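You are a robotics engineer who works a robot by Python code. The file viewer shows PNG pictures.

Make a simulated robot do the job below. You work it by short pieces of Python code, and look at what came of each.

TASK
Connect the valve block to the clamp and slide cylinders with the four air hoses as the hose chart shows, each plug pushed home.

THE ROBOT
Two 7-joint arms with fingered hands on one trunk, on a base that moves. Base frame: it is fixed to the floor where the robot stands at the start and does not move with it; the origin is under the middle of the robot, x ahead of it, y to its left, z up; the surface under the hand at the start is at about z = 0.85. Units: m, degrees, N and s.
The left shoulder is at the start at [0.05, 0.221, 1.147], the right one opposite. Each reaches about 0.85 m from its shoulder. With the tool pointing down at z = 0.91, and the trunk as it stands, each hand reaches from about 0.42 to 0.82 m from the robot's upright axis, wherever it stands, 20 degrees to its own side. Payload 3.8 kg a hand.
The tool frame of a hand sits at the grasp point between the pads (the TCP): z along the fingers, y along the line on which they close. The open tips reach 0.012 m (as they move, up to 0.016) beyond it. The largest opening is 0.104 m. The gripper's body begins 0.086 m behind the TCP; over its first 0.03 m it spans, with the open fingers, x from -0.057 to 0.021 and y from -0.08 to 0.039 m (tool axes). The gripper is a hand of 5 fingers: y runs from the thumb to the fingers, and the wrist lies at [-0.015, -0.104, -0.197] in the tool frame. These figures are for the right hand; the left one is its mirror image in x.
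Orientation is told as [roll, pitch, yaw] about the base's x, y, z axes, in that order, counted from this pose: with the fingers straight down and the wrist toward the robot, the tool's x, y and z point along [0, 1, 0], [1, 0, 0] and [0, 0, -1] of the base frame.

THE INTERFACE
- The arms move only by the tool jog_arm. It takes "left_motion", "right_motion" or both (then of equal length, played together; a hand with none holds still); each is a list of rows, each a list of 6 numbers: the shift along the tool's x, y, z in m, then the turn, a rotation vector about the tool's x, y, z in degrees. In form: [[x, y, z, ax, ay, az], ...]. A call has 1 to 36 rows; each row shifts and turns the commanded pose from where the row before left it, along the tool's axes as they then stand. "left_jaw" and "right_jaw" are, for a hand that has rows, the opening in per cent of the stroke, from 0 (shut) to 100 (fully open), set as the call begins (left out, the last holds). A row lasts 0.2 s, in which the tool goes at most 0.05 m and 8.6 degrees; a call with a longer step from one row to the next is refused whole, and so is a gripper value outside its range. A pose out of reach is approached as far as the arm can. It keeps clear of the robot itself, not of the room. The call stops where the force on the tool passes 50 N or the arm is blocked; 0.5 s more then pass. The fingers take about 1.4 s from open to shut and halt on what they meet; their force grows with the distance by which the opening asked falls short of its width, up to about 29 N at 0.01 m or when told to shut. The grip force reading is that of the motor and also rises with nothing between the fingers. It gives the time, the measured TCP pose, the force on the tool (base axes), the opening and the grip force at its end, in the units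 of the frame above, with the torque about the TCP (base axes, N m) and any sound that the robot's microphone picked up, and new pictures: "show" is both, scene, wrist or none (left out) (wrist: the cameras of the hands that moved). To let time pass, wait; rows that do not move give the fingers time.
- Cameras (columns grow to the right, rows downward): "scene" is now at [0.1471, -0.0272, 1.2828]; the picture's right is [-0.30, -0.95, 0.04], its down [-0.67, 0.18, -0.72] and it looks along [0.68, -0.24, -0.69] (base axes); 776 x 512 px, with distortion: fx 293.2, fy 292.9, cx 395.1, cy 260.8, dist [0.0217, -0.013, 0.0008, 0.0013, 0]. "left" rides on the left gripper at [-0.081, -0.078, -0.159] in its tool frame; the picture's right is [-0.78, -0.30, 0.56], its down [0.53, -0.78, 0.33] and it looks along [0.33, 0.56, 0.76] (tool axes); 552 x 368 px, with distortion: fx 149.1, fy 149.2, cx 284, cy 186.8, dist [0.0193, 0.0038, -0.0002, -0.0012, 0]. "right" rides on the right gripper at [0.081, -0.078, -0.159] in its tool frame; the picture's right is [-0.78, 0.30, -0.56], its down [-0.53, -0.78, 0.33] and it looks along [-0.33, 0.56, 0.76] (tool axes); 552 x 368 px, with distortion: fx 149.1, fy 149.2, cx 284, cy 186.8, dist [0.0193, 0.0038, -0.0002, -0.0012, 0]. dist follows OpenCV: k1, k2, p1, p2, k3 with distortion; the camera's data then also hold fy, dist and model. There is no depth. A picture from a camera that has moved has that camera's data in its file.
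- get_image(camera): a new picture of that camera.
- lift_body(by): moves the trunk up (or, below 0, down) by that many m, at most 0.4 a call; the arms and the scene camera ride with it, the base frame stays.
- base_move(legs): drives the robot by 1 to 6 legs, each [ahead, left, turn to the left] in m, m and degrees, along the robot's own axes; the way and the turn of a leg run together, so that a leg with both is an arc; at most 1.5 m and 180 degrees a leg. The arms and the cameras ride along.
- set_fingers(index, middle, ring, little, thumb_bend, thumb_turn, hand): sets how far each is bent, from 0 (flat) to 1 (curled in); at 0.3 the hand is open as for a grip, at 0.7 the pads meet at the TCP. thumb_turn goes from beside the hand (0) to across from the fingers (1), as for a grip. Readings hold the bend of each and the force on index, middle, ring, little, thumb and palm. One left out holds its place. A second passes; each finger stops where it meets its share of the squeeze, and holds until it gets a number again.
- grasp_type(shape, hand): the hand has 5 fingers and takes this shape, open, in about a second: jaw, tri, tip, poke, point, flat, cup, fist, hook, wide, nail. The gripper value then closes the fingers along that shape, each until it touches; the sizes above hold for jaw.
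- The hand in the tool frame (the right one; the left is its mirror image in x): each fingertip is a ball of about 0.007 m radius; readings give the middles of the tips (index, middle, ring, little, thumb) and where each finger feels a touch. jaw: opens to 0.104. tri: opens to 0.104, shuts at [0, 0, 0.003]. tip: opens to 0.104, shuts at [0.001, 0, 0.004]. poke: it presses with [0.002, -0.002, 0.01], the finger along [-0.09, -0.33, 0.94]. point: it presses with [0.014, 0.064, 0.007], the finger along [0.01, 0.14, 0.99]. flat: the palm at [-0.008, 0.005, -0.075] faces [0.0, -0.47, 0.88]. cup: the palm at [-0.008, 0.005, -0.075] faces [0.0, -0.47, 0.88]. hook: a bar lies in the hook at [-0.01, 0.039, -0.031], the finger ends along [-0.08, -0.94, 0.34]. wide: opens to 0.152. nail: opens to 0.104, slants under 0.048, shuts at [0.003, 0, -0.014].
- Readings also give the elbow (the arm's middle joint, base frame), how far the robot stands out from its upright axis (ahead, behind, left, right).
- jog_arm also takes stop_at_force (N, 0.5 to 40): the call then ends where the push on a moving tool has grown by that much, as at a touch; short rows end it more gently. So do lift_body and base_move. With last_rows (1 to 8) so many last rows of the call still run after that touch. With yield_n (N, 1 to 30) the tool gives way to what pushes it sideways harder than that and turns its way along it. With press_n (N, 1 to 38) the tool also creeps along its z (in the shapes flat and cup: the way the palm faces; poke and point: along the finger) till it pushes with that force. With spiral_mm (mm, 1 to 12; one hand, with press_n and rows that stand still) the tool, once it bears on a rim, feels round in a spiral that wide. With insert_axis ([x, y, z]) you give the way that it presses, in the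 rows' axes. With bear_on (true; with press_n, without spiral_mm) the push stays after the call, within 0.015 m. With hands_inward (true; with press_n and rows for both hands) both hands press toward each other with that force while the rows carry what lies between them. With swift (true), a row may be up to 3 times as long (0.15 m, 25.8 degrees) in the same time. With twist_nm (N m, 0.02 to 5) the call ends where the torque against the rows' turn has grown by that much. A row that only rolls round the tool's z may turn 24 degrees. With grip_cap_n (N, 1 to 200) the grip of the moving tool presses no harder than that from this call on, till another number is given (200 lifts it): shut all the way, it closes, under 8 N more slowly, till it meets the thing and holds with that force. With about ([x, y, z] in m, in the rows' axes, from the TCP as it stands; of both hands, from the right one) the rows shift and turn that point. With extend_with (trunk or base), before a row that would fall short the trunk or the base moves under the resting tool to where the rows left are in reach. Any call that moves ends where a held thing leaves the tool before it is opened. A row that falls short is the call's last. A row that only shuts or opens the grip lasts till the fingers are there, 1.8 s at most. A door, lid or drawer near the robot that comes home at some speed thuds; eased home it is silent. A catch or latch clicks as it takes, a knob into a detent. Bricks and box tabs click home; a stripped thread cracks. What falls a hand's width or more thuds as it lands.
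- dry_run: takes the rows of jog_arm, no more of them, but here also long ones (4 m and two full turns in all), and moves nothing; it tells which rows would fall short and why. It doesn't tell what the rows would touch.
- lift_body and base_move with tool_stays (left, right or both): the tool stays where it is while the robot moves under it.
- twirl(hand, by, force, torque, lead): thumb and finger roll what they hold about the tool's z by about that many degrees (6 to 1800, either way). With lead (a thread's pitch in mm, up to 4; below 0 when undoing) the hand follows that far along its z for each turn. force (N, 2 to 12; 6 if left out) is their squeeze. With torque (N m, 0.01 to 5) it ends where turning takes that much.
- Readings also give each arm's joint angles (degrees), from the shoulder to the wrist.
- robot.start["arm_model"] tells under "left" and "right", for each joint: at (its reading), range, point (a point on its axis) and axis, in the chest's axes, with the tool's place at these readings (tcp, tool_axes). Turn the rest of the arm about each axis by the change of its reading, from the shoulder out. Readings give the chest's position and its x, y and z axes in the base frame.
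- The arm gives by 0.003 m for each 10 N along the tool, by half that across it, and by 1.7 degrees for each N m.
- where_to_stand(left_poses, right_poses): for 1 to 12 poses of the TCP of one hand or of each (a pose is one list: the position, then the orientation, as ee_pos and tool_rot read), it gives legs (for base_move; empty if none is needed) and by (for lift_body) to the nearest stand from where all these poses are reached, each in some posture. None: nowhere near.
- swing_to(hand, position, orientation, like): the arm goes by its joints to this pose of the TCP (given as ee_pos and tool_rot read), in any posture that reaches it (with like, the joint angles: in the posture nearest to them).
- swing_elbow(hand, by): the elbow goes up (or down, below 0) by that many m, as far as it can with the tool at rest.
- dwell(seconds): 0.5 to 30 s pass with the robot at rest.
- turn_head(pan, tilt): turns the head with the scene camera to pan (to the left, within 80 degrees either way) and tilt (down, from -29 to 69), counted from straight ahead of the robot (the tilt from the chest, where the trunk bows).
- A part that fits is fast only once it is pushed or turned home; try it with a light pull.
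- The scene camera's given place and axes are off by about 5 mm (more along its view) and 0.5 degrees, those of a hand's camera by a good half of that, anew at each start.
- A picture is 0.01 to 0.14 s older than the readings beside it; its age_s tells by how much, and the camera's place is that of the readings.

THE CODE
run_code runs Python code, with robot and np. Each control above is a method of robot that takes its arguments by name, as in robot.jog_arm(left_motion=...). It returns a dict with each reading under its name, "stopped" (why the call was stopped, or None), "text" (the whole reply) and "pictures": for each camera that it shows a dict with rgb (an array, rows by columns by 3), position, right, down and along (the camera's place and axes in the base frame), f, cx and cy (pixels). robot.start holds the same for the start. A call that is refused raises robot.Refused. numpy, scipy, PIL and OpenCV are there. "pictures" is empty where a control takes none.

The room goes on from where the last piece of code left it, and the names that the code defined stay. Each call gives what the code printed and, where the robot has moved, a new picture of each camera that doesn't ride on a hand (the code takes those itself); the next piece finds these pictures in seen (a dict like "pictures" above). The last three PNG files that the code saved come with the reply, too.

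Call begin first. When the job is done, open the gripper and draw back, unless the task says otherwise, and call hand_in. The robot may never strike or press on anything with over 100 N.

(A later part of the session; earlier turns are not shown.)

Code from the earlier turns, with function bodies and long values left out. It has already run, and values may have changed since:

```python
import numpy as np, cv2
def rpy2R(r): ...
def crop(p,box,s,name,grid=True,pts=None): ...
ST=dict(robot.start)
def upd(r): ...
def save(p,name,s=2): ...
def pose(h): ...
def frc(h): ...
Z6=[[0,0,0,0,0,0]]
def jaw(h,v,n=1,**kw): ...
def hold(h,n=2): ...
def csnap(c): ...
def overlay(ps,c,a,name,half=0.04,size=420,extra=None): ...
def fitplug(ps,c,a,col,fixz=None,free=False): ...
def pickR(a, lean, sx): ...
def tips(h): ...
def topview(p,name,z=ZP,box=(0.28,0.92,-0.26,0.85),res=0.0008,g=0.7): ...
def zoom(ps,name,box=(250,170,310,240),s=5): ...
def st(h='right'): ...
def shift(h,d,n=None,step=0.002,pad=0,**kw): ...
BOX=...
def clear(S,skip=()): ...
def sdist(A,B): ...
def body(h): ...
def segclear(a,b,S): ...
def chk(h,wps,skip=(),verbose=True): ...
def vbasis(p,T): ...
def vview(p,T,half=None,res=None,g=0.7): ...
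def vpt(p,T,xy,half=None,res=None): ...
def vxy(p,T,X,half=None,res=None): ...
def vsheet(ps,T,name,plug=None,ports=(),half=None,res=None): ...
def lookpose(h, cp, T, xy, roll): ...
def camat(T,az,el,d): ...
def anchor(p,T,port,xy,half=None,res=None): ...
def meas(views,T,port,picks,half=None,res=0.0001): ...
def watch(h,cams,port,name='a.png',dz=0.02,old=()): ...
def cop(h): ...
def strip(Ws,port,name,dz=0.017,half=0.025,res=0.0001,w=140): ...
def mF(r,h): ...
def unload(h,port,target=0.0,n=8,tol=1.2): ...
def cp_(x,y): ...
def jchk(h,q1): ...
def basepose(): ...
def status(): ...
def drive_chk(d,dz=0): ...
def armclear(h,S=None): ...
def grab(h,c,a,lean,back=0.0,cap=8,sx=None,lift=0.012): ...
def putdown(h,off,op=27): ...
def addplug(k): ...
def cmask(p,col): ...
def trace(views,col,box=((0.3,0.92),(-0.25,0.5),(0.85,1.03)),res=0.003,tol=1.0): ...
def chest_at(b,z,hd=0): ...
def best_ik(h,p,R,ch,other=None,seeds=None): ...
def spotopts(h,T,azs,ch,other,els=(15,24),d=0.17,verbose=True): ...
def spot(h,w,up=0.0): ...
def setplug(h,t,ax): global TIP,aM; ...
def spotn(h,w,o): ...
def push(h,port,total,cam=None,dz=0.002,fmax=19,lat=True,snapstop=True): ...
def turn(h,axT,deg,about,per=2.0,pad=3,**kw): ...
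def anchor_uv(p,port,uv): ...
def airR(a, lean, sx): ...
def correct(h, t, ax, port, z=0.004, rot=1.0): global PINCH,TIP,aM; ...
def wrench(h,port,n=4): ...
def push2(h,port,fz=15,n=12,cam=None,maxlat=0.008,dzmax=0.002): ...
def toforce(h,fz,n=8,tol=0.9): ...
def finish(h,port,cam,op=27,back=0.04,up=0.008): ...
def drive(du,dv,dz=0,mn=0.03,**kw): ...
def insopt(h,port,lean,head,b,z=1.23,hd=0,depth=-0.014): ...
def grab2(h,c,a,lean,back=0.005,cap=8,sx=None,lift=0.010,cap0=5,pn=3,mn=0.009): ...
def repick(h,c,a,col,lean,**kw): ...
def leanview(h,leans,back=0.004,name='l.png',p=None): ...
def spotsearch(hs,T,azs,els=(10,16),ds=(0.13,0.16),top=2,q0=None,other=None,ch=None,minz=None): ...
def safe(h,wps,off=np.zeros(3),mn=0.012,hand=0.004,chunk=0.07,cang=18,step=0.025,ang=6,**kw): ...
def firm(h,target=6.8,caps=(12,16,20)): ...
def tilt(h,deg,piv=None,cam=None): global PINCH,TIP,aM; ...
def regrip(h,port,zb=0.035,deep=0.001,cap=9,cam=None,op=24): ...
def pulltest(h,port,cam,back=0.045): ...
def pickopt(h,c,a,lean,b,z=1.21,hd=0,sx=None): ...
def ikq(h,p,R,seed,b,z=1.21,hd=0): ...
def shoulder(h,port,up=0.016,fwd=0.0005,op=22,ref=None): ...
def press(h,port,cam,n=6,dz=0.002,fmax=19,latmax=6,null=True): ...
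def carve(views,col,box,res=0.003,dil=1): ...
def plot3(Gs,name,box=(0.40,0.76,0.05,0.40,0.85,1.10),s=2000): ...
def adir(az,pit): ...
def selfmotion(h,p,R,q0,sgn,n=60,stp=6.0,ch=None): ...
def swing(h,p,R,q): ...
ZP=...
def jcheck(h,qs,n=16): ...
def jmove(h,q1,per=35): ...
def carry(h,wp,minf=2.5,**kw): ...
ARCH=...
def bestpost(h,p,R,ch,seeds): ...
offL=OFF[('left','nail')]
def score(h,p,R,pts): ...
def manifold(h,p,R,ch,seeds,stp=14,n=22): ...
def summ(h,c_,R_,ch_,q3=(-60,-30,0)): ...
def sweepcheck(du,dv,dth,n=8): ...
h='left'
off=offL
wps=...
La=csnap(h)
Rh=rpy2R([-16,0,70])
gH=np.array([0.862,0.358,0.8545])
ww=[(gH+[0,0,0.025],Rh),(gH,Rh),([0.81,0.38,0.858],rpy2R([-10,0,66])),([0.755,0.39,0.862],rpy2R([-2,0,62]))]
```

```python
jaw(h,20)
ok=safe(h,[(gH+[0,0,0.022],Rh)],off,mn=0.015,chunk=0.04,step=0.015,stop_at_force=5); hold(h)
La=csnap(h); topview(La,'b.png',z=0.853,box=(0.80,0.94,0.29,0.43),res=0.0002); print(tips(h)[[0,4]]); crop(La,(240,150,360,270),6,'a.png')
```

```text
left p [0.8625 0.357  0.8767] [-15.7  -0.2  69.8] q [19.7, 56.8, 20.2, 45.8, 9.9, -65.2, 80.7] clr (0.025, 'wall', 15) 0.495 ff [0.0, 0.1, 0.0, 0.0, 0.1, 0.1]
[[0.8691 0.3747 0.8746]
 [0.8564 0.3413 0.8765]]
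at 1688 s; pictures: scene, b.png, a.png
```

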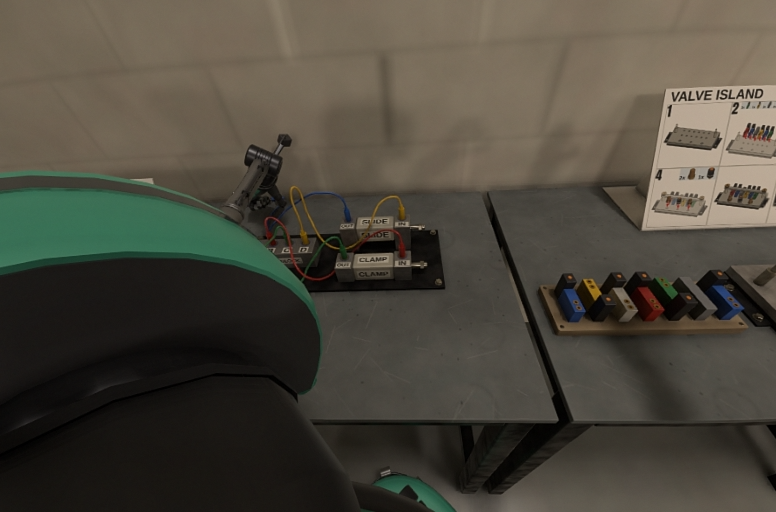

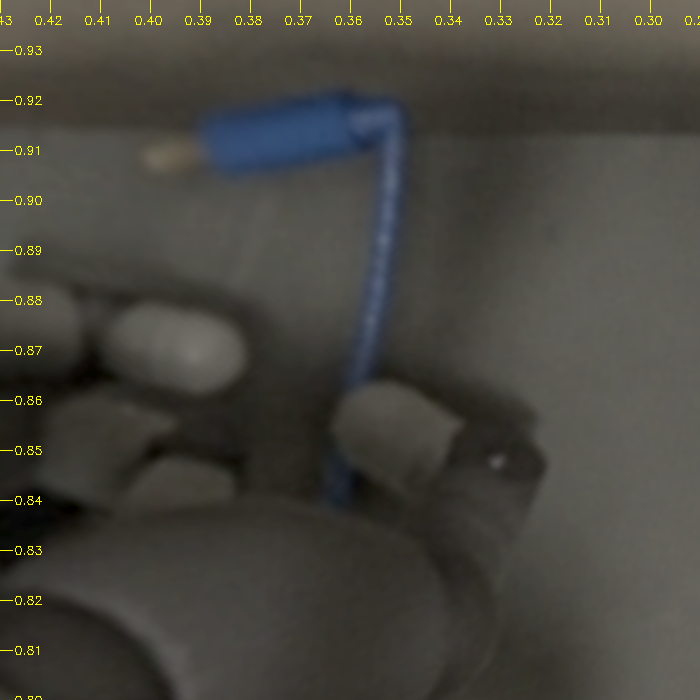

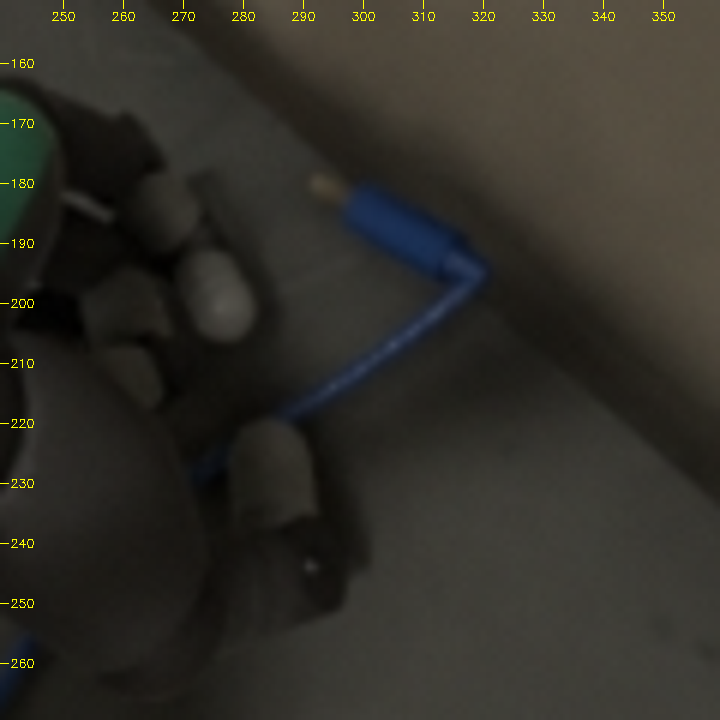

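```python
r=shift(h,[0,0.0007,-0.012],step=0.004,stop_at_force=3); r=shift(h,[0,0,-0.014],step=0.002,stop_at_force=2.0); print('touch z',tips(h)[[0,4],2],r['stopped'] is not None,r[h+'_finger forces'])
p,R=pose(h); dn=[float(v) for v in R.T@np.array([0,0,-1.])]
if max(tips(h)[[0,4],2])<ZP+0.0065:
    r=upd(robot.jog_arm(left_motion=Z6*4,press_n=3,insert_axis=dn)); st(h); W0=csnap(h)
    r=upd(robot.jog_arm(left_motion=Z6*8,left_jaw=0,grip_cap_n=6,press_n=3,insert_axis=dn)); st(h); W1=csnap(h)
    r=shift(h,[0,0,0.005],step=0.001,pad=1); st(h); print(frc(h)); W2=csnap(h)
    r=shift(h,[-0.03,0.008,0.0],step=0.004,pad=1,stop_at_force=3); st(h); print(frc(h)); W3=csnap(h)
    zoom([W0,W1,W2,W3],'a.png',box=(250,155,340,255),s=4)
```

```text
touch z [0.8572 0.8584] True [0.4, 0.0, 0.0, 0.0, 0.4, 0.0]
1691.6 None 0.0218 0.1 [0.9, 0.0, 0.0, 0.1, 3.2, 0.0] [[0.0011, 0.018, -0.0081], None, None, None, [0.0018, -0.0203, -0.0086]]
1693.7 None 0.0 6.4 [0.1, 0.1, 0.0, 0.0, 2.6, 0.0] [None, None, None, None, [0.0011, -0.0041, -0.0076]]
1695.1 None 0.0 3.2 [0.0, 0.1, 0.0, 0.0, 0.0, 0.0] [None, None, None, None, [0.0011, -0.0041, -0.0076]]
[-1.4847  0.7521  1.1   ]
1697.3 None 0.0 2.7 [0.0, 0.0, 0.1, 0.0, 0.1, 0.0] [None, None, None, None, [0.0011, -0.0041, -0.0076]]
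[ 0.8004 -0.5738 -0.1   ]
at 1697 s; pictures: scene, a.png
```

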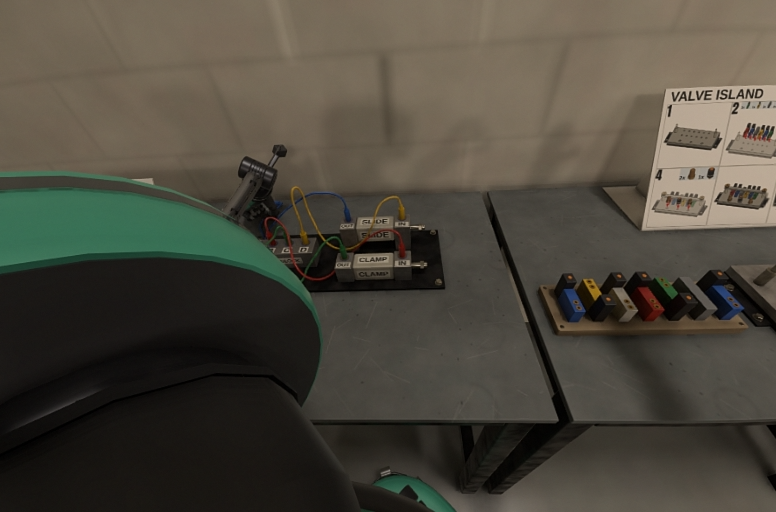

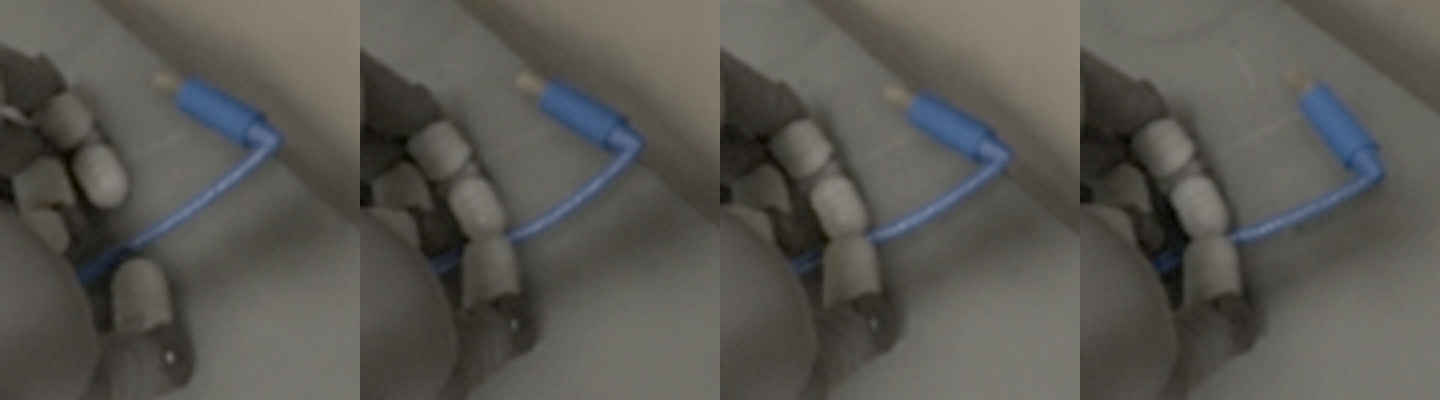

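```python
p,R=pose(h); c_=p+R@off; print(c_)
ww=[([0.80,0.375,c_[2]],rpy2R([-14,0,76])),([0.762,0.385,c_[2]+0.001],rpy2R([-12,0,82]))]
BOX.update(ARCH); chk(h,[(np.array(w[0])-w[1]@off,w[1]) for w in ww],skip=('table',))
for k in ARCH: BOX.pop(k)
Ws=[]
for w in ww:
    ok=safe(h,[w],off,mn=0.015,hand=-0.02,chunk=0.04,step=0.006,stop_at_force=4); Ws.append(csnap(h))
    if not ok: break
hold(h); La=csnap(h); topview(La,'b.png',z=0.855,box=(0.64,0.94,0.22,0.52),res=0.0004); save(La,'a.png',2)
```

```text
[0.8333 0.3654 0.8642]
chk [('archB', (0.002, 14)), ('archR2', (0.008, 13)), ('plate', (0.012, 3))] arm-arm 0.491 ikerr 0.0 q [ -7.  48.  41.  73.   7. -84.  91.] | every row is in reach
left p [0.7988 0.3772 0.8623] [-13.8  -0.2  76.1] q [-1.4, 51.3, 35.2, 65.1, 9.0, -75.7, 87.6] clr (0.046, 'table', 11) 0.493 ff [0.0, 0.0, 0.1, 0.1, 0.0, 0.0]
left p [0.7624 0.3841 0.8649] [-12.3   0.1  82.1] q [-7.1, 47.8, 40.7, 73.2, 7.0, -83.6, 91.1] clr (0.036, 'valve', 12) 0.491 ff [0.1, 0.1, 0.1, 0.1, 0.1, 0.1]
at 1702 s; pictures: scene, b.png, a.png
```

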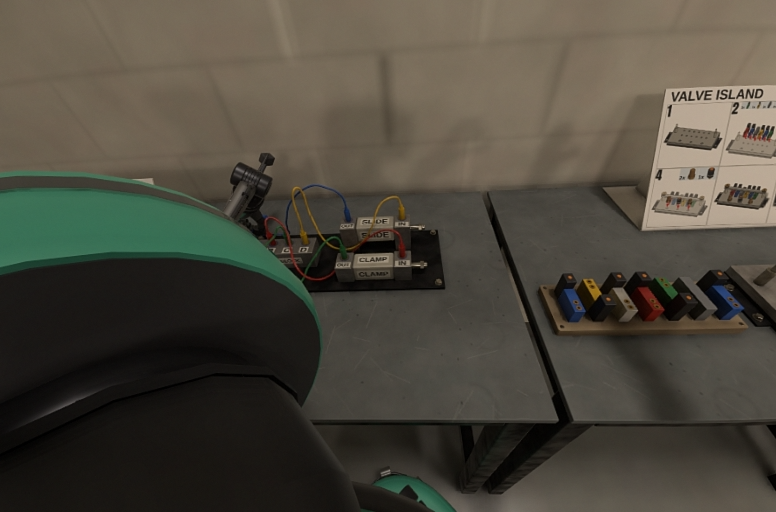

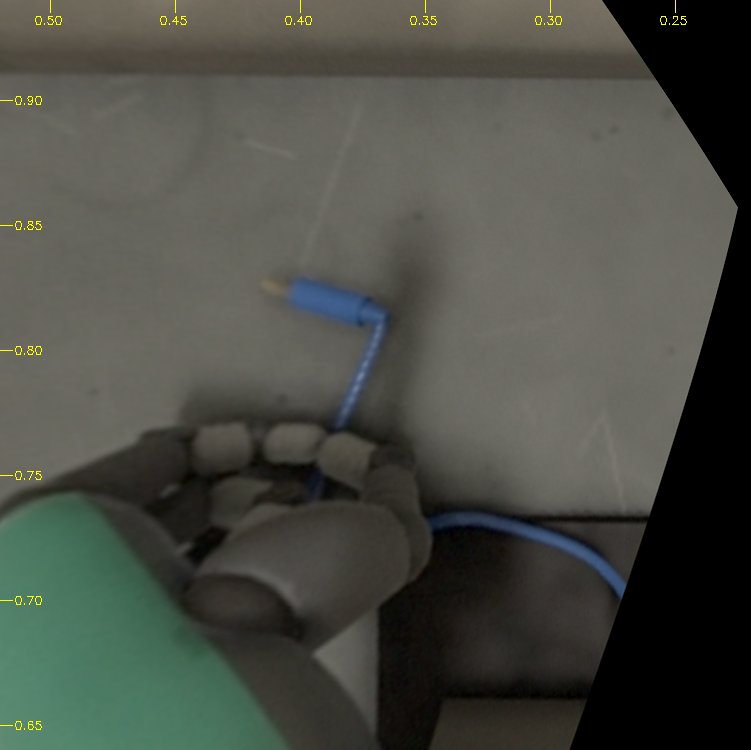

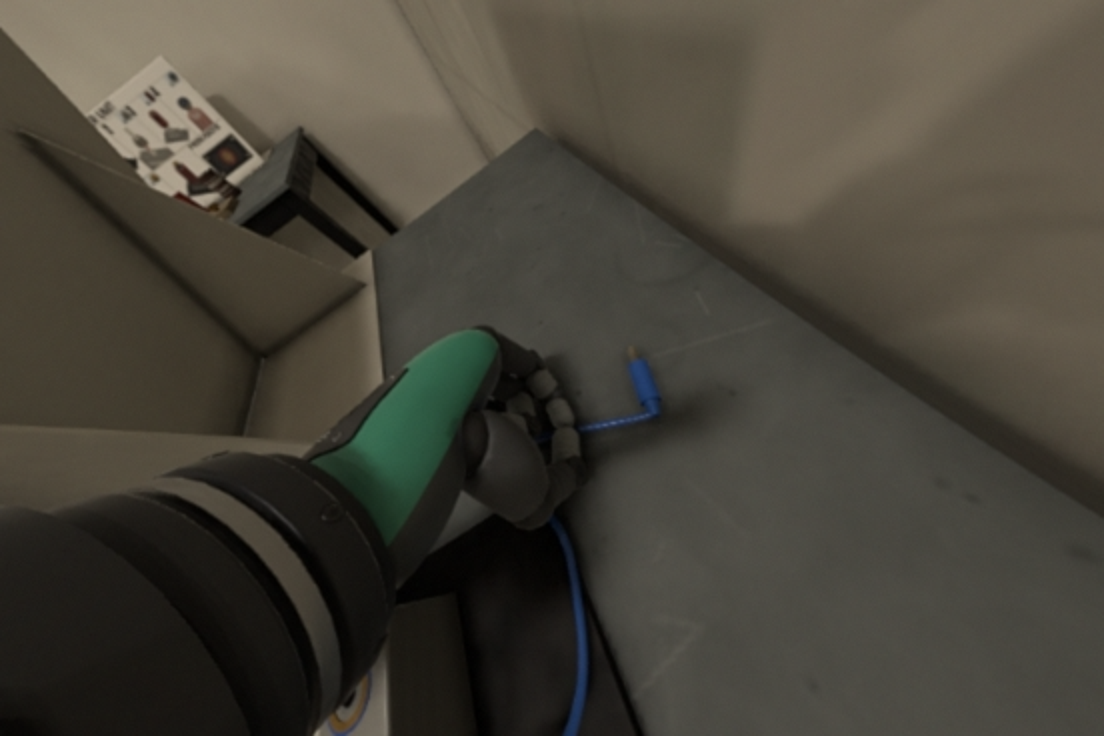

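```python
ww=[([0.748,0.41,0.867],rpy2R([-8,0,84])),([0.742,0.39,0.868],rpy2R([-6,0,90]))]
chk(h,[(np.array(w[0])-w[1]@off,w[1]) for w in ww],skip=('table',))
for w in ww:
    ok=safe(h,[w],off,mn=0.012,hand=-0.02,chunk=0.04,step=0.006,stop_at_force=4)
    if not ok: break
hold(h); L0=csnap(h); topview(L0,'a.png',z=0.855,box=(0.64,0.94,0.22,0.52),res=0.0005)
jaw(h,14); hold(h,3); jaw(h,22); r=shift(h,[0.003,0,0.02],step=0.005,stop_at_force=3); hold(h,3)
La=csnap(h); topview(La,'b.png',z=0.855,box=(0.64,0.94,0.22,0.52),res=0.0005)
```

```text
chk [('plate', (0.004, 3)), ('chart', (0.029, 18)), ('valve', (0.037, 12))] arm-arm 0.493 ikerr 0.0 q [ -4.  50.  38.  70.   6. -94.  93.] | every row is in reach
left p [0.747  0.4099 0.8667] [-8.  -0.2 84. ] q [-9.3, 50.0, 42.4, 71.0, 8.9, -86.5, 89.0] clr (0.028, 'chart', 18) 0.494 ff [0.0, 0.0, 0.0, 0.1, 0.0, 0.1]
left p [0.7415 0.3897 0.8687] [-6.   0.1 89.9] q [-4.6, 50.6, 38.2, 70.3, 7.4, -93.5, 93.8] clr (0.037, 'valve', 12) 0.493 ff [0.1, 0.0, 0.0, 0.0, 0.1, 0.0]
at 1710 s; pictures: scene, a.png, b.png
```

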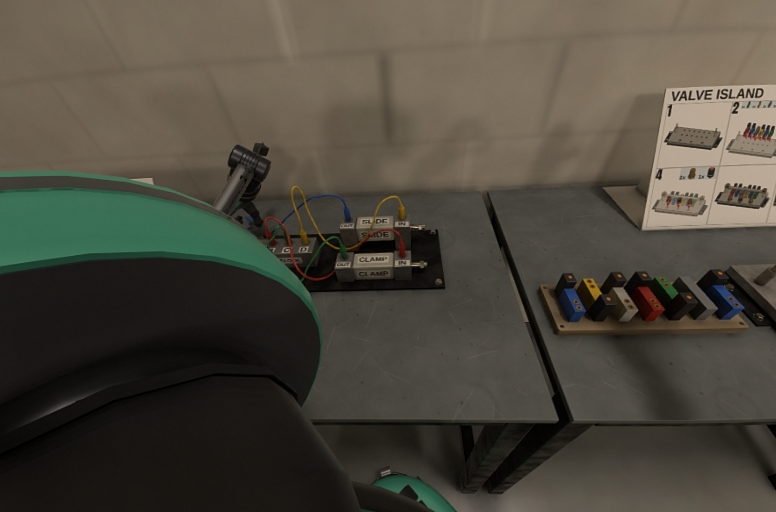

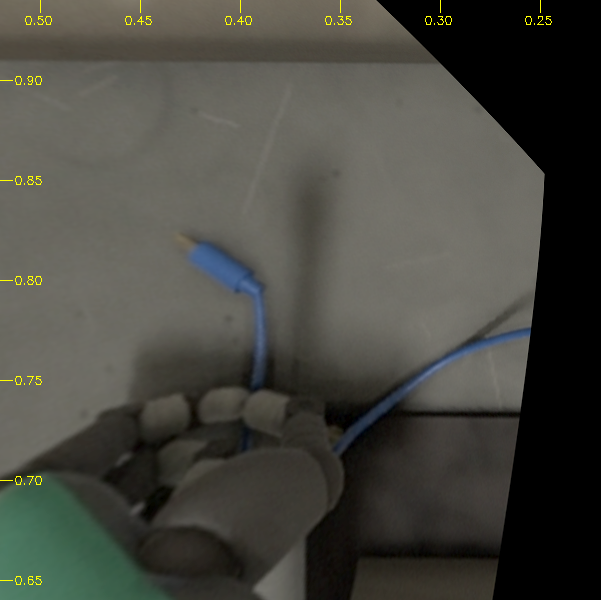

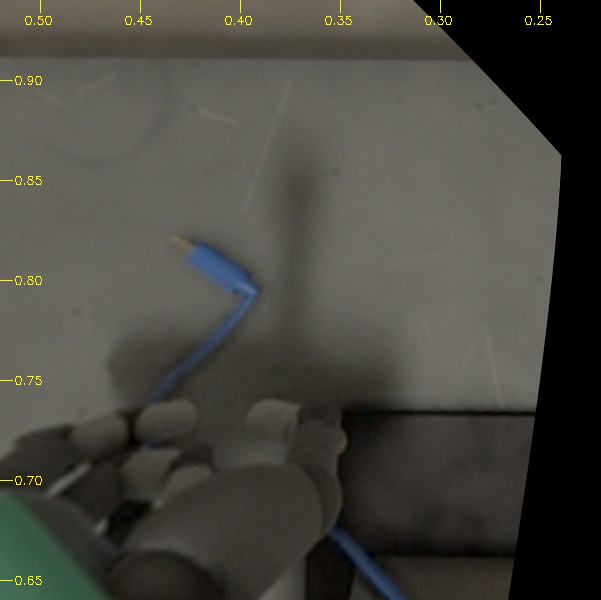

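```python
cB,aB,_=fitplug([La],np.array([0.808,0.41,ZP]),adir(57,0),'blue',fixz=ZP); print(cB,aB)
safe(h,[([0.775,0.385,0.96],rpy2R([-5,0,80]))],off,mn=0.015,chunk=0.04,step=0.012,stop_at_force=4); hold(h)
La=csnap(h); topview(La,'b.png',z=0.855,box=(0.60,0.94,0.18,0.52),res=0.0005); save(La,'a.png',2)
BOX.update(ARCH)
for az in (80,90):
    Rg=pickR(adir(az,0),37,1)
    ww=[([0.80,0.39,0.97],rpy2R([15,0,40])),(cB+[0,0,0.09],Rg),(cB+[0,0,0.03],Rg),(cB,Rg)]
    for i in (2,3,4): chk(h,[(np.array(w[0])-w[1]@off,w[1]) for w in ww[:i]],skip=('table',))
for k in ARCH: BOX.pop(k)
```

```text
[0.8053 0.4095 0.8563] [0.5942 0.8043 0.    ]
left p [0.777  0.3851 0.9588] [-5.2 -0.3 80. ] q [-2.3, 59.7, 39.4, 70.8, 12.9, -96.2, 81.8] clr (0.04, 'chart', 18) 0.501 ff [0.0, 0.0, 0.1, 0.0, 0.0, 0.0]
chk [('archB', (-0.0, 15)), ('chart', (0.005, 19)), ('archR2', (0.016, 15))] arm-arm 0.502 ikerr 0.0 q [-29.  59.  51.  75.  29. -56.  -6.] | every row is in reach
chk [('archR2', (-0.007, 15)), ('archB', (-0.0, 15)), ('chart', (0.003, 18))] arm-arm 0.501 ikerr 0.0 q [-24.  58.  41.  70.  25. -48.  -2.] | every row is in reach
chk [('archR2', (-0.007, 15)), ('archB', (-0.0, 15)), ('chart', (0.003, 18))] arm-arm 0.5 ikerr 0.0 q [-21.  57.  36.  66.  23. -45.  -0.] | every row is in reach
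chk [('archB', (-0.009, 15)), ('chart', (0.013, 18)), ('archY2', (0.032, 15))] arm-arm 0.502 ikerr 0.0 q [-25.  63.  45.  73.  23. -62.   6.] | every row is in reach
chk [('archB', (-0.011, 15)), ('chart', (0.012, 18)), ('archR2', (0.019, 15))] arm-arm 0.502 ikerr 0.0 q [-20.  61.  35.  68.  20. -55.  11.] | every row is in reach
chk [('archB', (-0.011, 15)), ('archR2', (-0.004, 14)), ('chart', (0.012, 18))] arm-arm 0.501 ikerr 0.0 q [-17.  60.  29.  64.  18. -51.  13.] | every row is in reach
at 1714 s; pictures: scene, b.png, a.png
```

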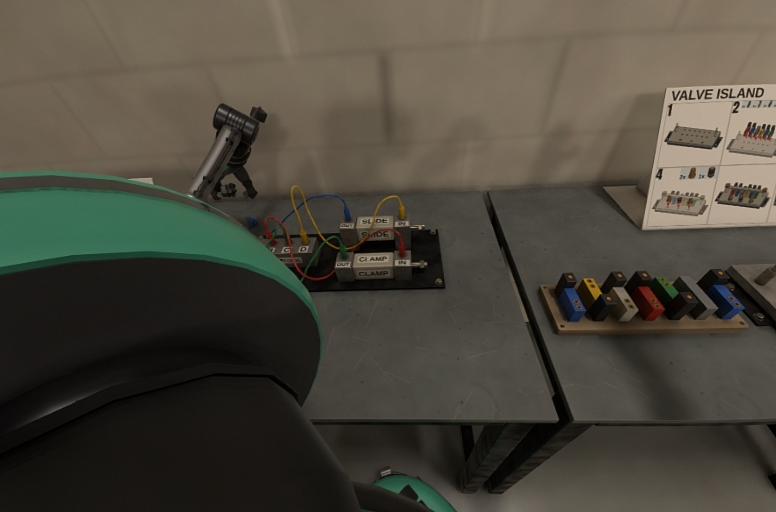

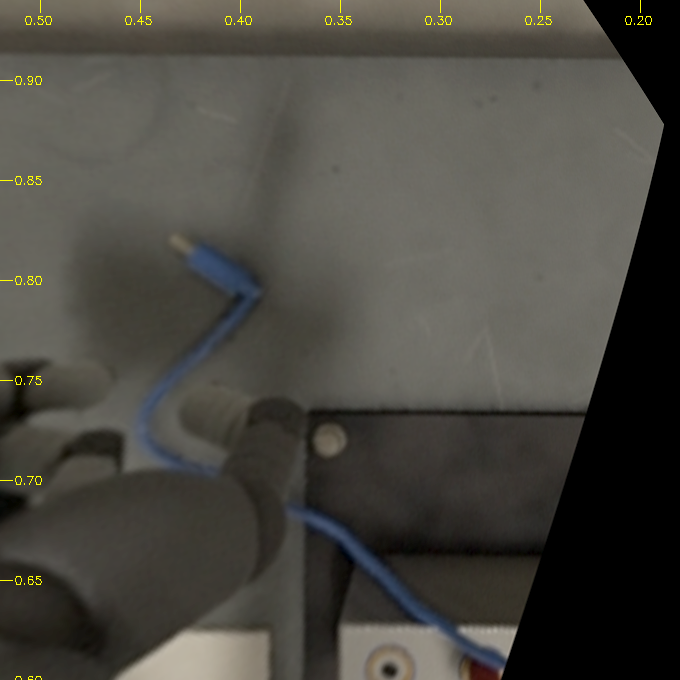

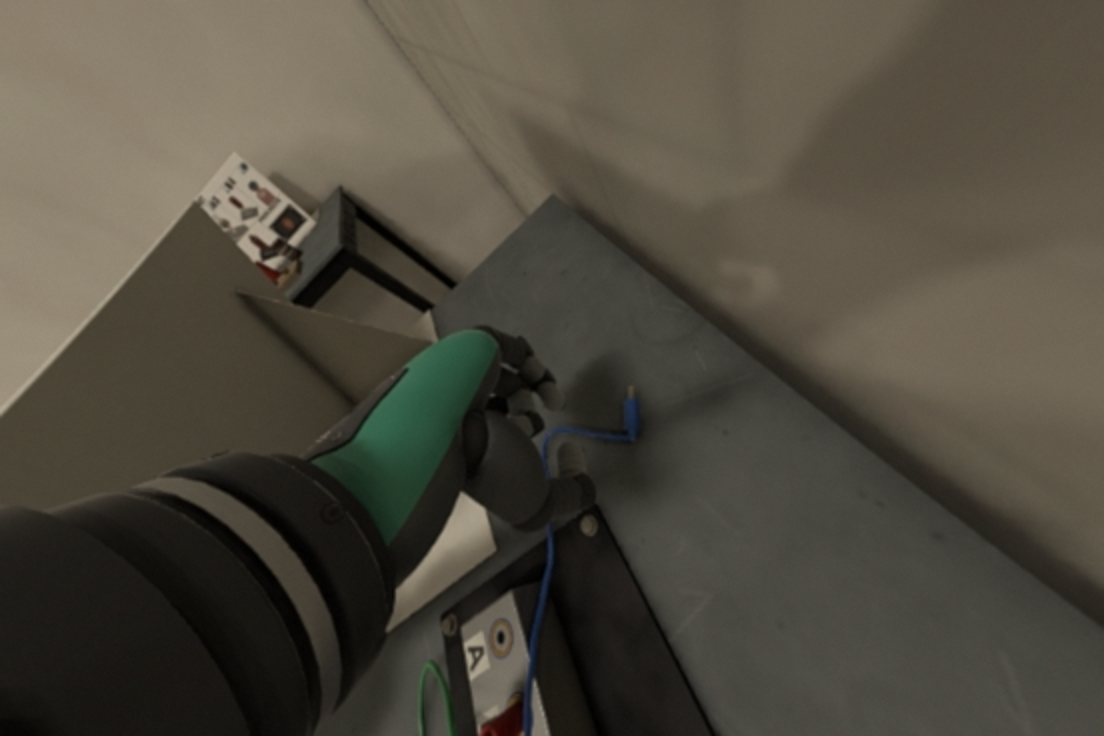

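```python
safe(h,[([0.80,0.385,0.975],rpy2R([0,0,70]))],off,mn=0.015,chunk=0.04,step=0.012)
drive(-0.025,-0.008,mn=0.015)
BOX.update(ARCH)
for az in (82,88):
    Rg=pickR(adir(az,0),38,1)
    ww=[([0.81,0.385,0.97],rpy2R([15,0,40])),(cB+[0.015,-0.005,0.08],Rg),(cB+[0,0,0.03],Rg),(cB,Rg)]
    for i in (2,4): chk(h,[(np.array(w[0])-w[1]@off,w[1]) for w in ww[:i]],skip=('table','archB'))
for k in ARCH: BOX.pop(k)
```

```text
left p [0.7984 0.3849 0.975 ] [ 0.   0.  70.3] q [3.7, 66.1, 31.8, 62.5, 18.2, -92.2, 70.9] clr (0.04, 'chart', 18) 0.504 ff [0.0, 0.0, 0.0, 0.0, 0.1, 0.0]
None 
base (array([ 0.0087, -0.0209]), -44.4) chest [ 0.0033 -0.0158  1.2085] [-0.28, 0.176]
left [0.7681 0.3773 0.9635] [-0. -0. 70.] [3.8, 66.1, 31.7, 62.5, 18.2, -92.1, 71.0] [('chart', (0.051, 18)), ('wall', (0.075, 15)), ('plate', (0.105, 0))]
right [ 0.4055 -0.5218  1.2021] [-84. -23.  47.] [69.7, 50.5, -62.1, 108.3, -0.4, -15.0, 6.9] [('other', (0.207, 15)), ('table', (0.233, 15)), ('sign2', (0.264, 0))]
arm-arm 0.504
chk [('archR2', (0.02, 15)), ('chart', (0.022, 18)), ('archY2', (0.033, 15))] arm-arm 0.504 ikerr 0.0 q [-13.  67.  33.  59.  29. -50.  -4.] | every row is in reach
chk [('archR2', (-0.002, 15)), ('valve', (0.014, 15)), ('chart', (0.018, 18))] arm-arm 0.501 ikerr 0.0 q [ -9.  61.  26.  54.  24. -42.  -1.] | every row is in reach
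chk [('chart', (0.029, 18)), ('archR2', (0.034, 15)), ('archY2', (0.037, 15))] arm-arm 0.504 ikerr 0.0 q [ -9.  69.  26.  57.  27. -53.   4.] | every row is in reach
chk [('archR2', (-0.006, 14)), ('chart', (0.026, 18)), ('valve', (0.028, 15))] arm-arm 0.502 ikerr 0.0 q [ -5.  63.  20.  52.  20. -46.   8.] | every row is in reach
at 1717 s; pictures: scene
```

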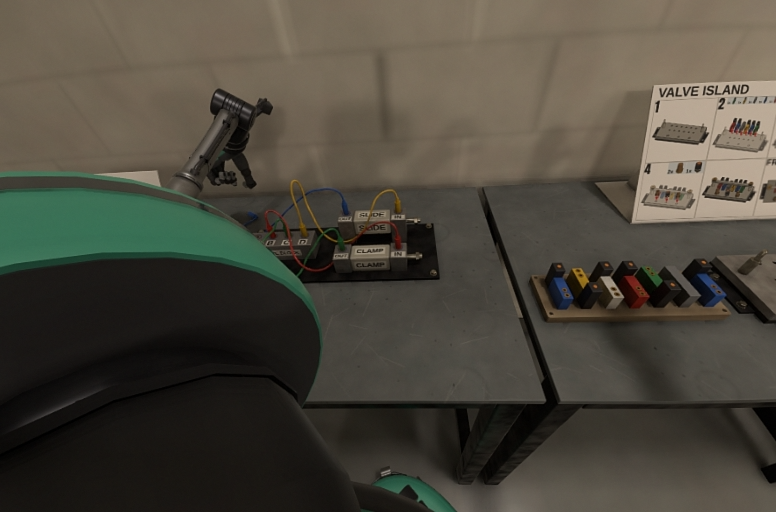

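```python
Rg=pickR(adir(85,0),38,1)
for w in [([0.815,0.385,0.965],rpy2R([15,0,40])),(cB+[0.03,-0.005,0.065],pickR(adir(95,0),36,1)),(cB+[0.02,0,0.032],Rg)]:
    ok=safe(h,[w],off,mn=0.014,chunk=0.04,cang=10,step=0.012,stop_at_force=4)
    if not ok: break
hold(h); La=csnap(h); c1,a1,_=fitplug([La],cB,aB,'blue',fixz=ZP); print(c1,a1,np.degrees(np.arctan2(a1[1],a1[0])))
overlay([La],c1,a1,'o.png'); save(La,'a.png',2); topview(La,'b.png',z=0.855,box=(0.72,0.88,0.33,0.49),res=0.00025)
```

```text
left p [0.8151 0.386  0.9651] [15.2 -0.1 39.5] q [25.5, 71.2, 6.0, 44.7, 23.6, -75.2, 37.5] clr (0.057, 'chart', 18) 0.504 ff [0.0, 0.0, 0.0, 0.0, 0.0, 0.0]
left p [0.835  0.4047 0.9218] [36.   0.3  4.8] q [14.1, 71.3, 2.8, 44.4, 27.1, -53.2, 9.0] clr (0.043, 'wall', 11) 0.504 ff [0.0, 0.0, 0.0, 0.0, 0.0, 0.0]
left p [0.8252 0.4114 0.8883] [37.9  0.  -4.9] q [-5.2, 71.6, 10.4, 49.3, 32.8, -42.3, 7.4] clr (0.024, 'chart', 18) 0.506 ff [0.1, 0.1, 0.0, 0.0, 0.0, 0.0]
[0.8055 0.4061 0.8563] [0.5757 0.8177 0.    ] 54.85307220467419
at 1729 s; pictures: scene, o.png, a.png, b.png
```

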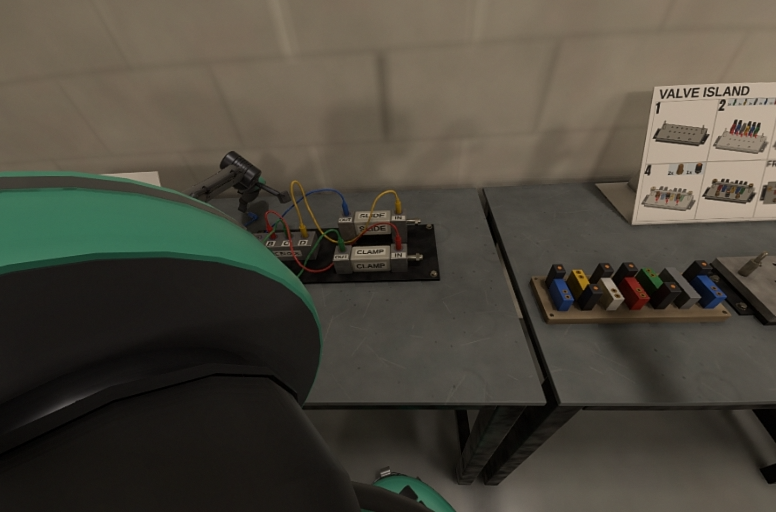

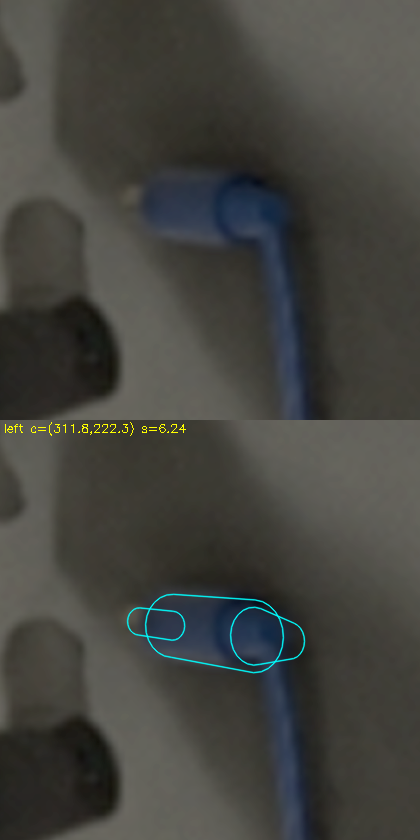

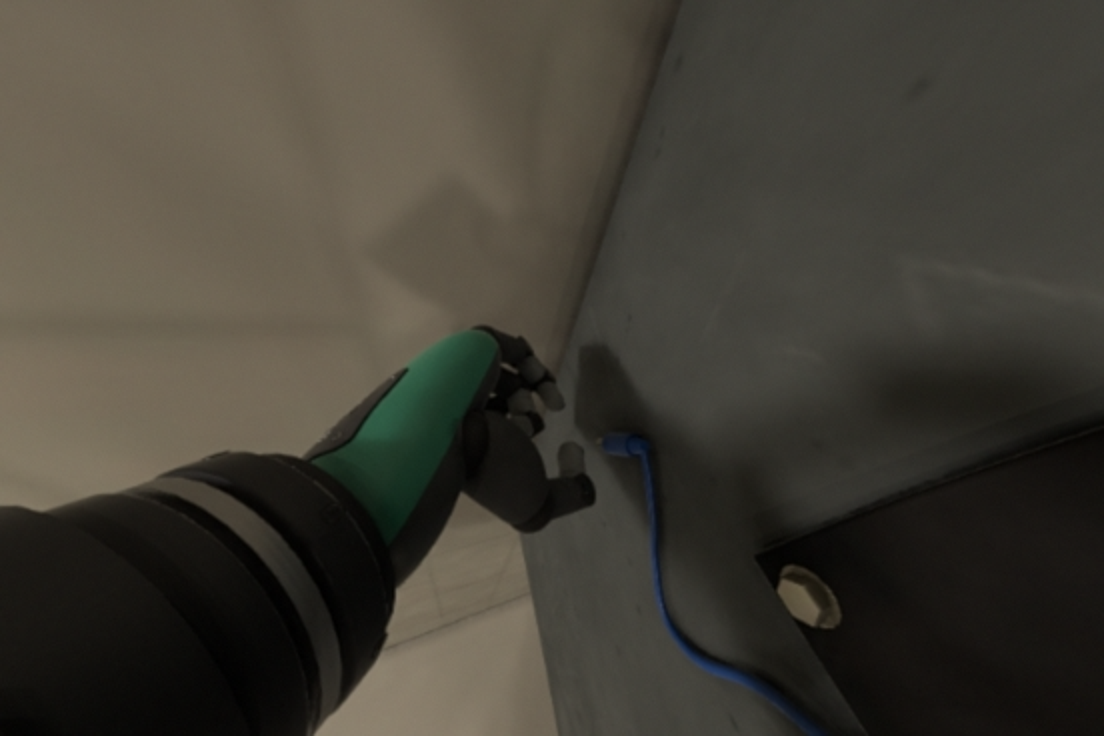

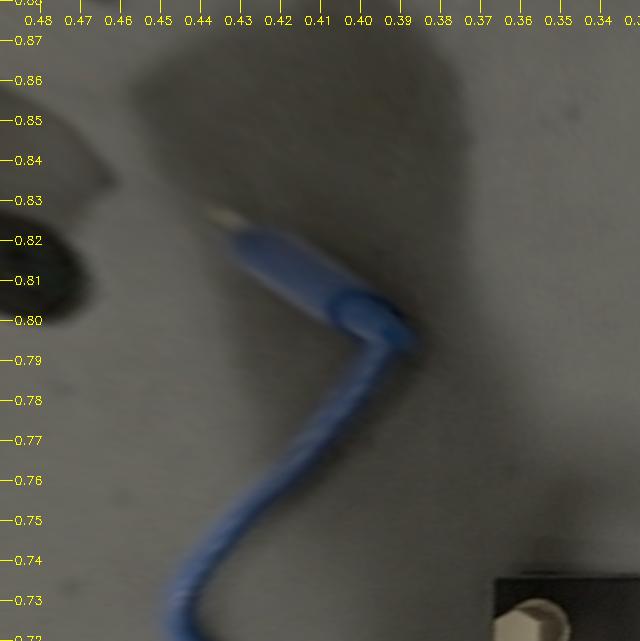

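```python
r=upd(robot.swing_elbow(hand=h,by=-0.03)); print(ST['left_joint angles'],armclear(h),list(clear(body(h)[17:]).items())[:3])
jaw(h,25); gB=np.array([0.8045,0.4065,ZP])
ok=safe(h,[(gB+[0,0,0.022],Rg)],off,mn=0.010,chunk=0.03,step=0.008,stop_at_force=4); hold(h); W0=csnap(h)
if ok:
    p,R=pose(h); e=gB-(p+R@off); print(np.round(e*1000,1))
    r=shift(h,[e[0]*0.7,e[1]*0.7,-0.011],step=0.004,stop_at_force=3); r=shift(h,[0,0,-0.014],step=0.002,stop_at_force=2.0); print('touch z',tips(h)[[0,4],2],r['stopped'] is not None,r[h+'_finger forces'],armclear(h))
    W1=csnap(h); zoom([W0,W1],'a.png',box=(258,170,338,250),s=7)
```

```text
[0.6, 63.9, 21.7, 49.3, 22.9, -45.8, -2.0] (0.03, 'chart', 18) [('chart', (0.03, 1)), ('plugB', (0.077, 2)), ('plugC', (0.091, 2))]
left p [0.8026 0.4067 0.8788] [38.1  0.  -5.3] q [-11.2, 60.7, 30.5, 59.1, 20.9, -48.0, 1.3] clr (0.023, 'plugC', 15) 0.501 ff [0.1, 0.1, 0.0, 0.0, 0.0, 0.0]
[  2.2  -0.2 -22.7]
touch z [0.8595 0.8605] True [0.1, 0.1, 0.1, 0.0, 0.6, 0.0] (0.021, 'valve', 15)
at 1735 s; pictures: scene, a.png
```

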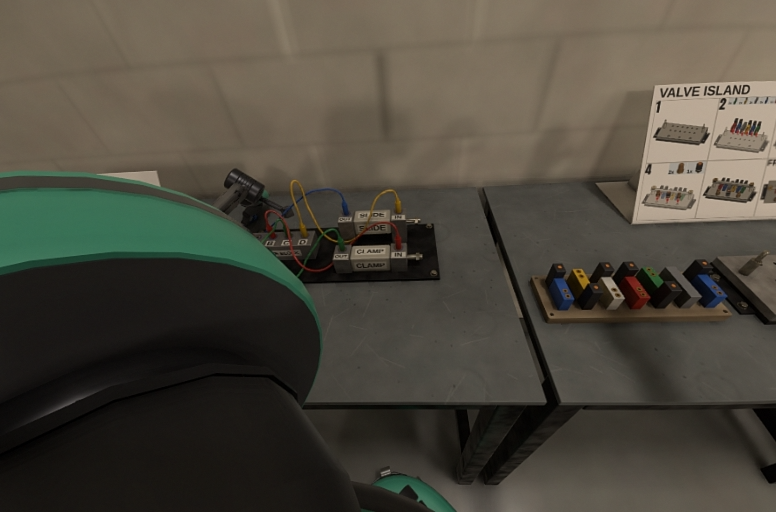

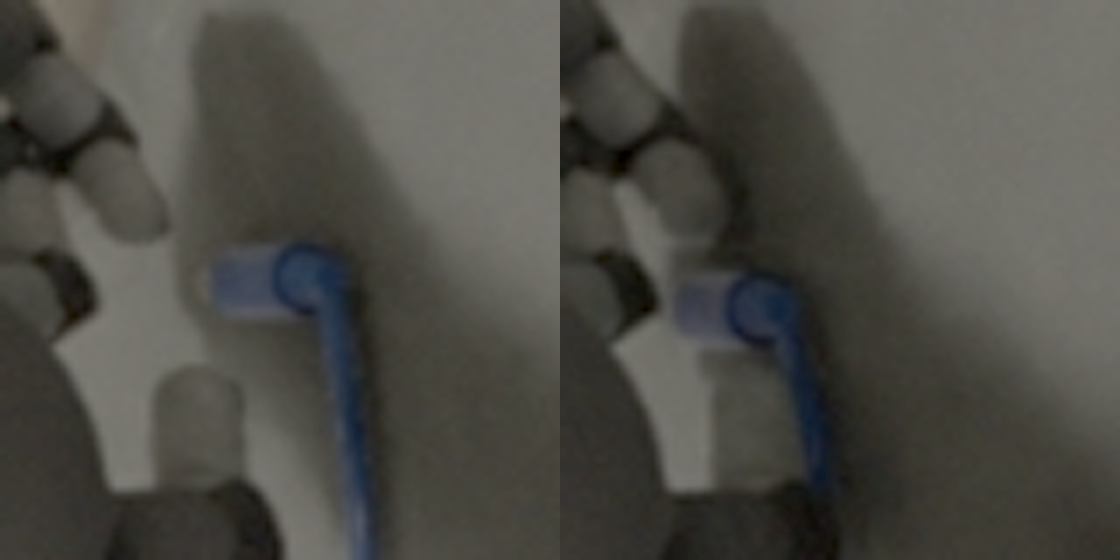

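```python
p,R=pose(h); dn=[float(v) for v in R.T@np.array([0,0,-1.])]
r=upd(robot.jog_arm(left_motion=Z6*4,press_n=2,insert_axis=dn)); st(h); print(tips(h)[[0,4],2],frc(h)); W0=csnap(h)
r=upd(robot.jog_arm(left_motion=Z6*3,left_jaw=15,grip_cap_n=5)); st(h); W1=csnap(h)
r=upd(robot.jog_arm(left_motion=Z6*6,left_jaw=0,grip_cap_n=6,press_n=2,insert_axis=dn)); st(h); print(tips(h)[[0,4],2],frc(h)); W2=csnap(h)
zoom([W0,W1,W2],'a.png',box=(258,170,328,250),s=7)
```

```text
1735.8 None 0.0264 0.1 [1.6, 0.0, 0.1, 0.0, 0.0, 0.0] [[-0.0056, 0.0155, -0.0067], None, None, None, None]
[0.8571 0.8581] [0.6693 0.0449 2.9   ]
1736.9 None 0.0152 0.0 [1.3, 0.1, 0.0, 0.0, 0.3, 0.1] [[-0.0073, 0.0074, -0.0081], None, None, None, [-0.0054, -0.0075, -0.0165]]
1738.6 None 0.0089 3.1 [4.1, 0.0, 0.1, 0.0, 3.0, 0.0] [[-0.0029, 0.0073, -0.0087], None, None, None, [-0.0028, -0.0058, -0.014]]
[0.8565 0.8586] [ 0.2829 -0.8775  1.7   ]
at 1739 s; pictures: scene, a.png
```

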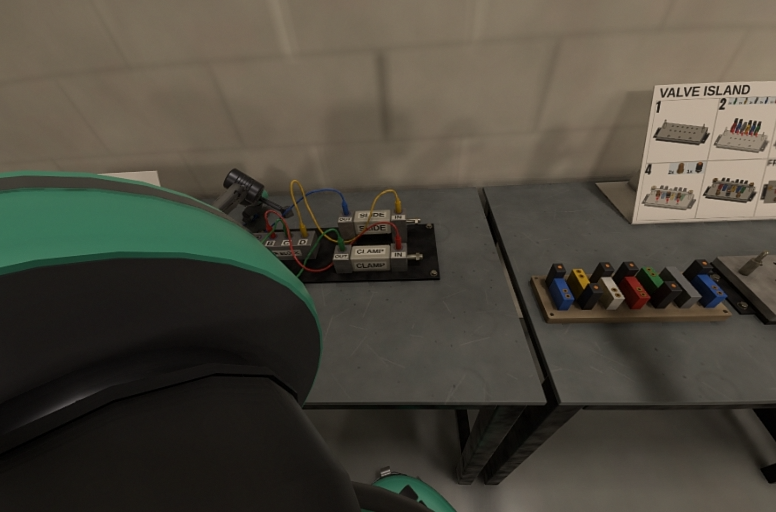

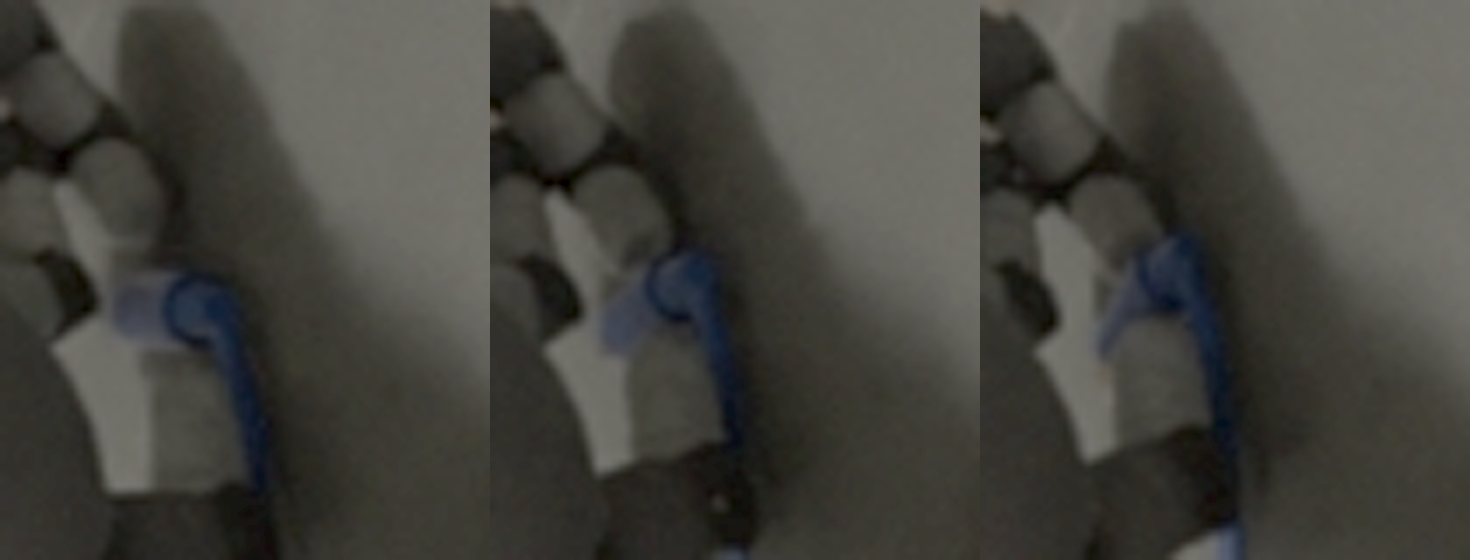

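```python
r=upd(robot.jog_arm(left_motion=Z6*4,left_jaw=0,grip_cap_n=8,press_n=3,insert_axis=dn)); st(h)
r=shift(h,[0,0,0.003],step=0.001,pad=1); st(h)
r=shift(h,[0,0,0.008],step=0.004,pad=1); st(h); W0=csnap(h)
firm(h,caps=(13,)); W1=csnap(h); leanview(h,[31,37,43],back=0.005); zoom([W0,W1],'a.png',box=(240,160,360,280),s=5); print(armclear(h))
```

```text
1739.9 None 0.0089 8.2 [9.2, 0.1, 0.0, 0.0, 7.5, 0.0] [[-0.0024, 0.0063, -0.0093], None, None, None, [-0.0015, -0.007, -0.0124]]
1740.9 None 0.0091 3.6 [3.2, 0.0, 0.0, 0.1, 3.4, 0.0] [[-0.0026, 0.0058, -0.0112], None, None, None, [-0.0041, -0.0069, -0.0138]]
1741.7 None 0.0091 3.9 [3.4, 0.1, 0.0, 0.0, 3.4, 0.1] [[-0.0019, 0.006, -0.0098], None, None, None, [-0.0032, -0.0058, -0.0136]]
13 1742.6 None 0.0086 5.7 [5.1, 0.0, 0.0, 0.0, 5.1, 0.0] [[-0.0002, 0.0062, -0.0096], None, None, None, [-0.0023, -0.0073, -0.0122]]
(0.026, 'plugC', 15)
at 1743 s; pictures: scene, l.png, a.png
```

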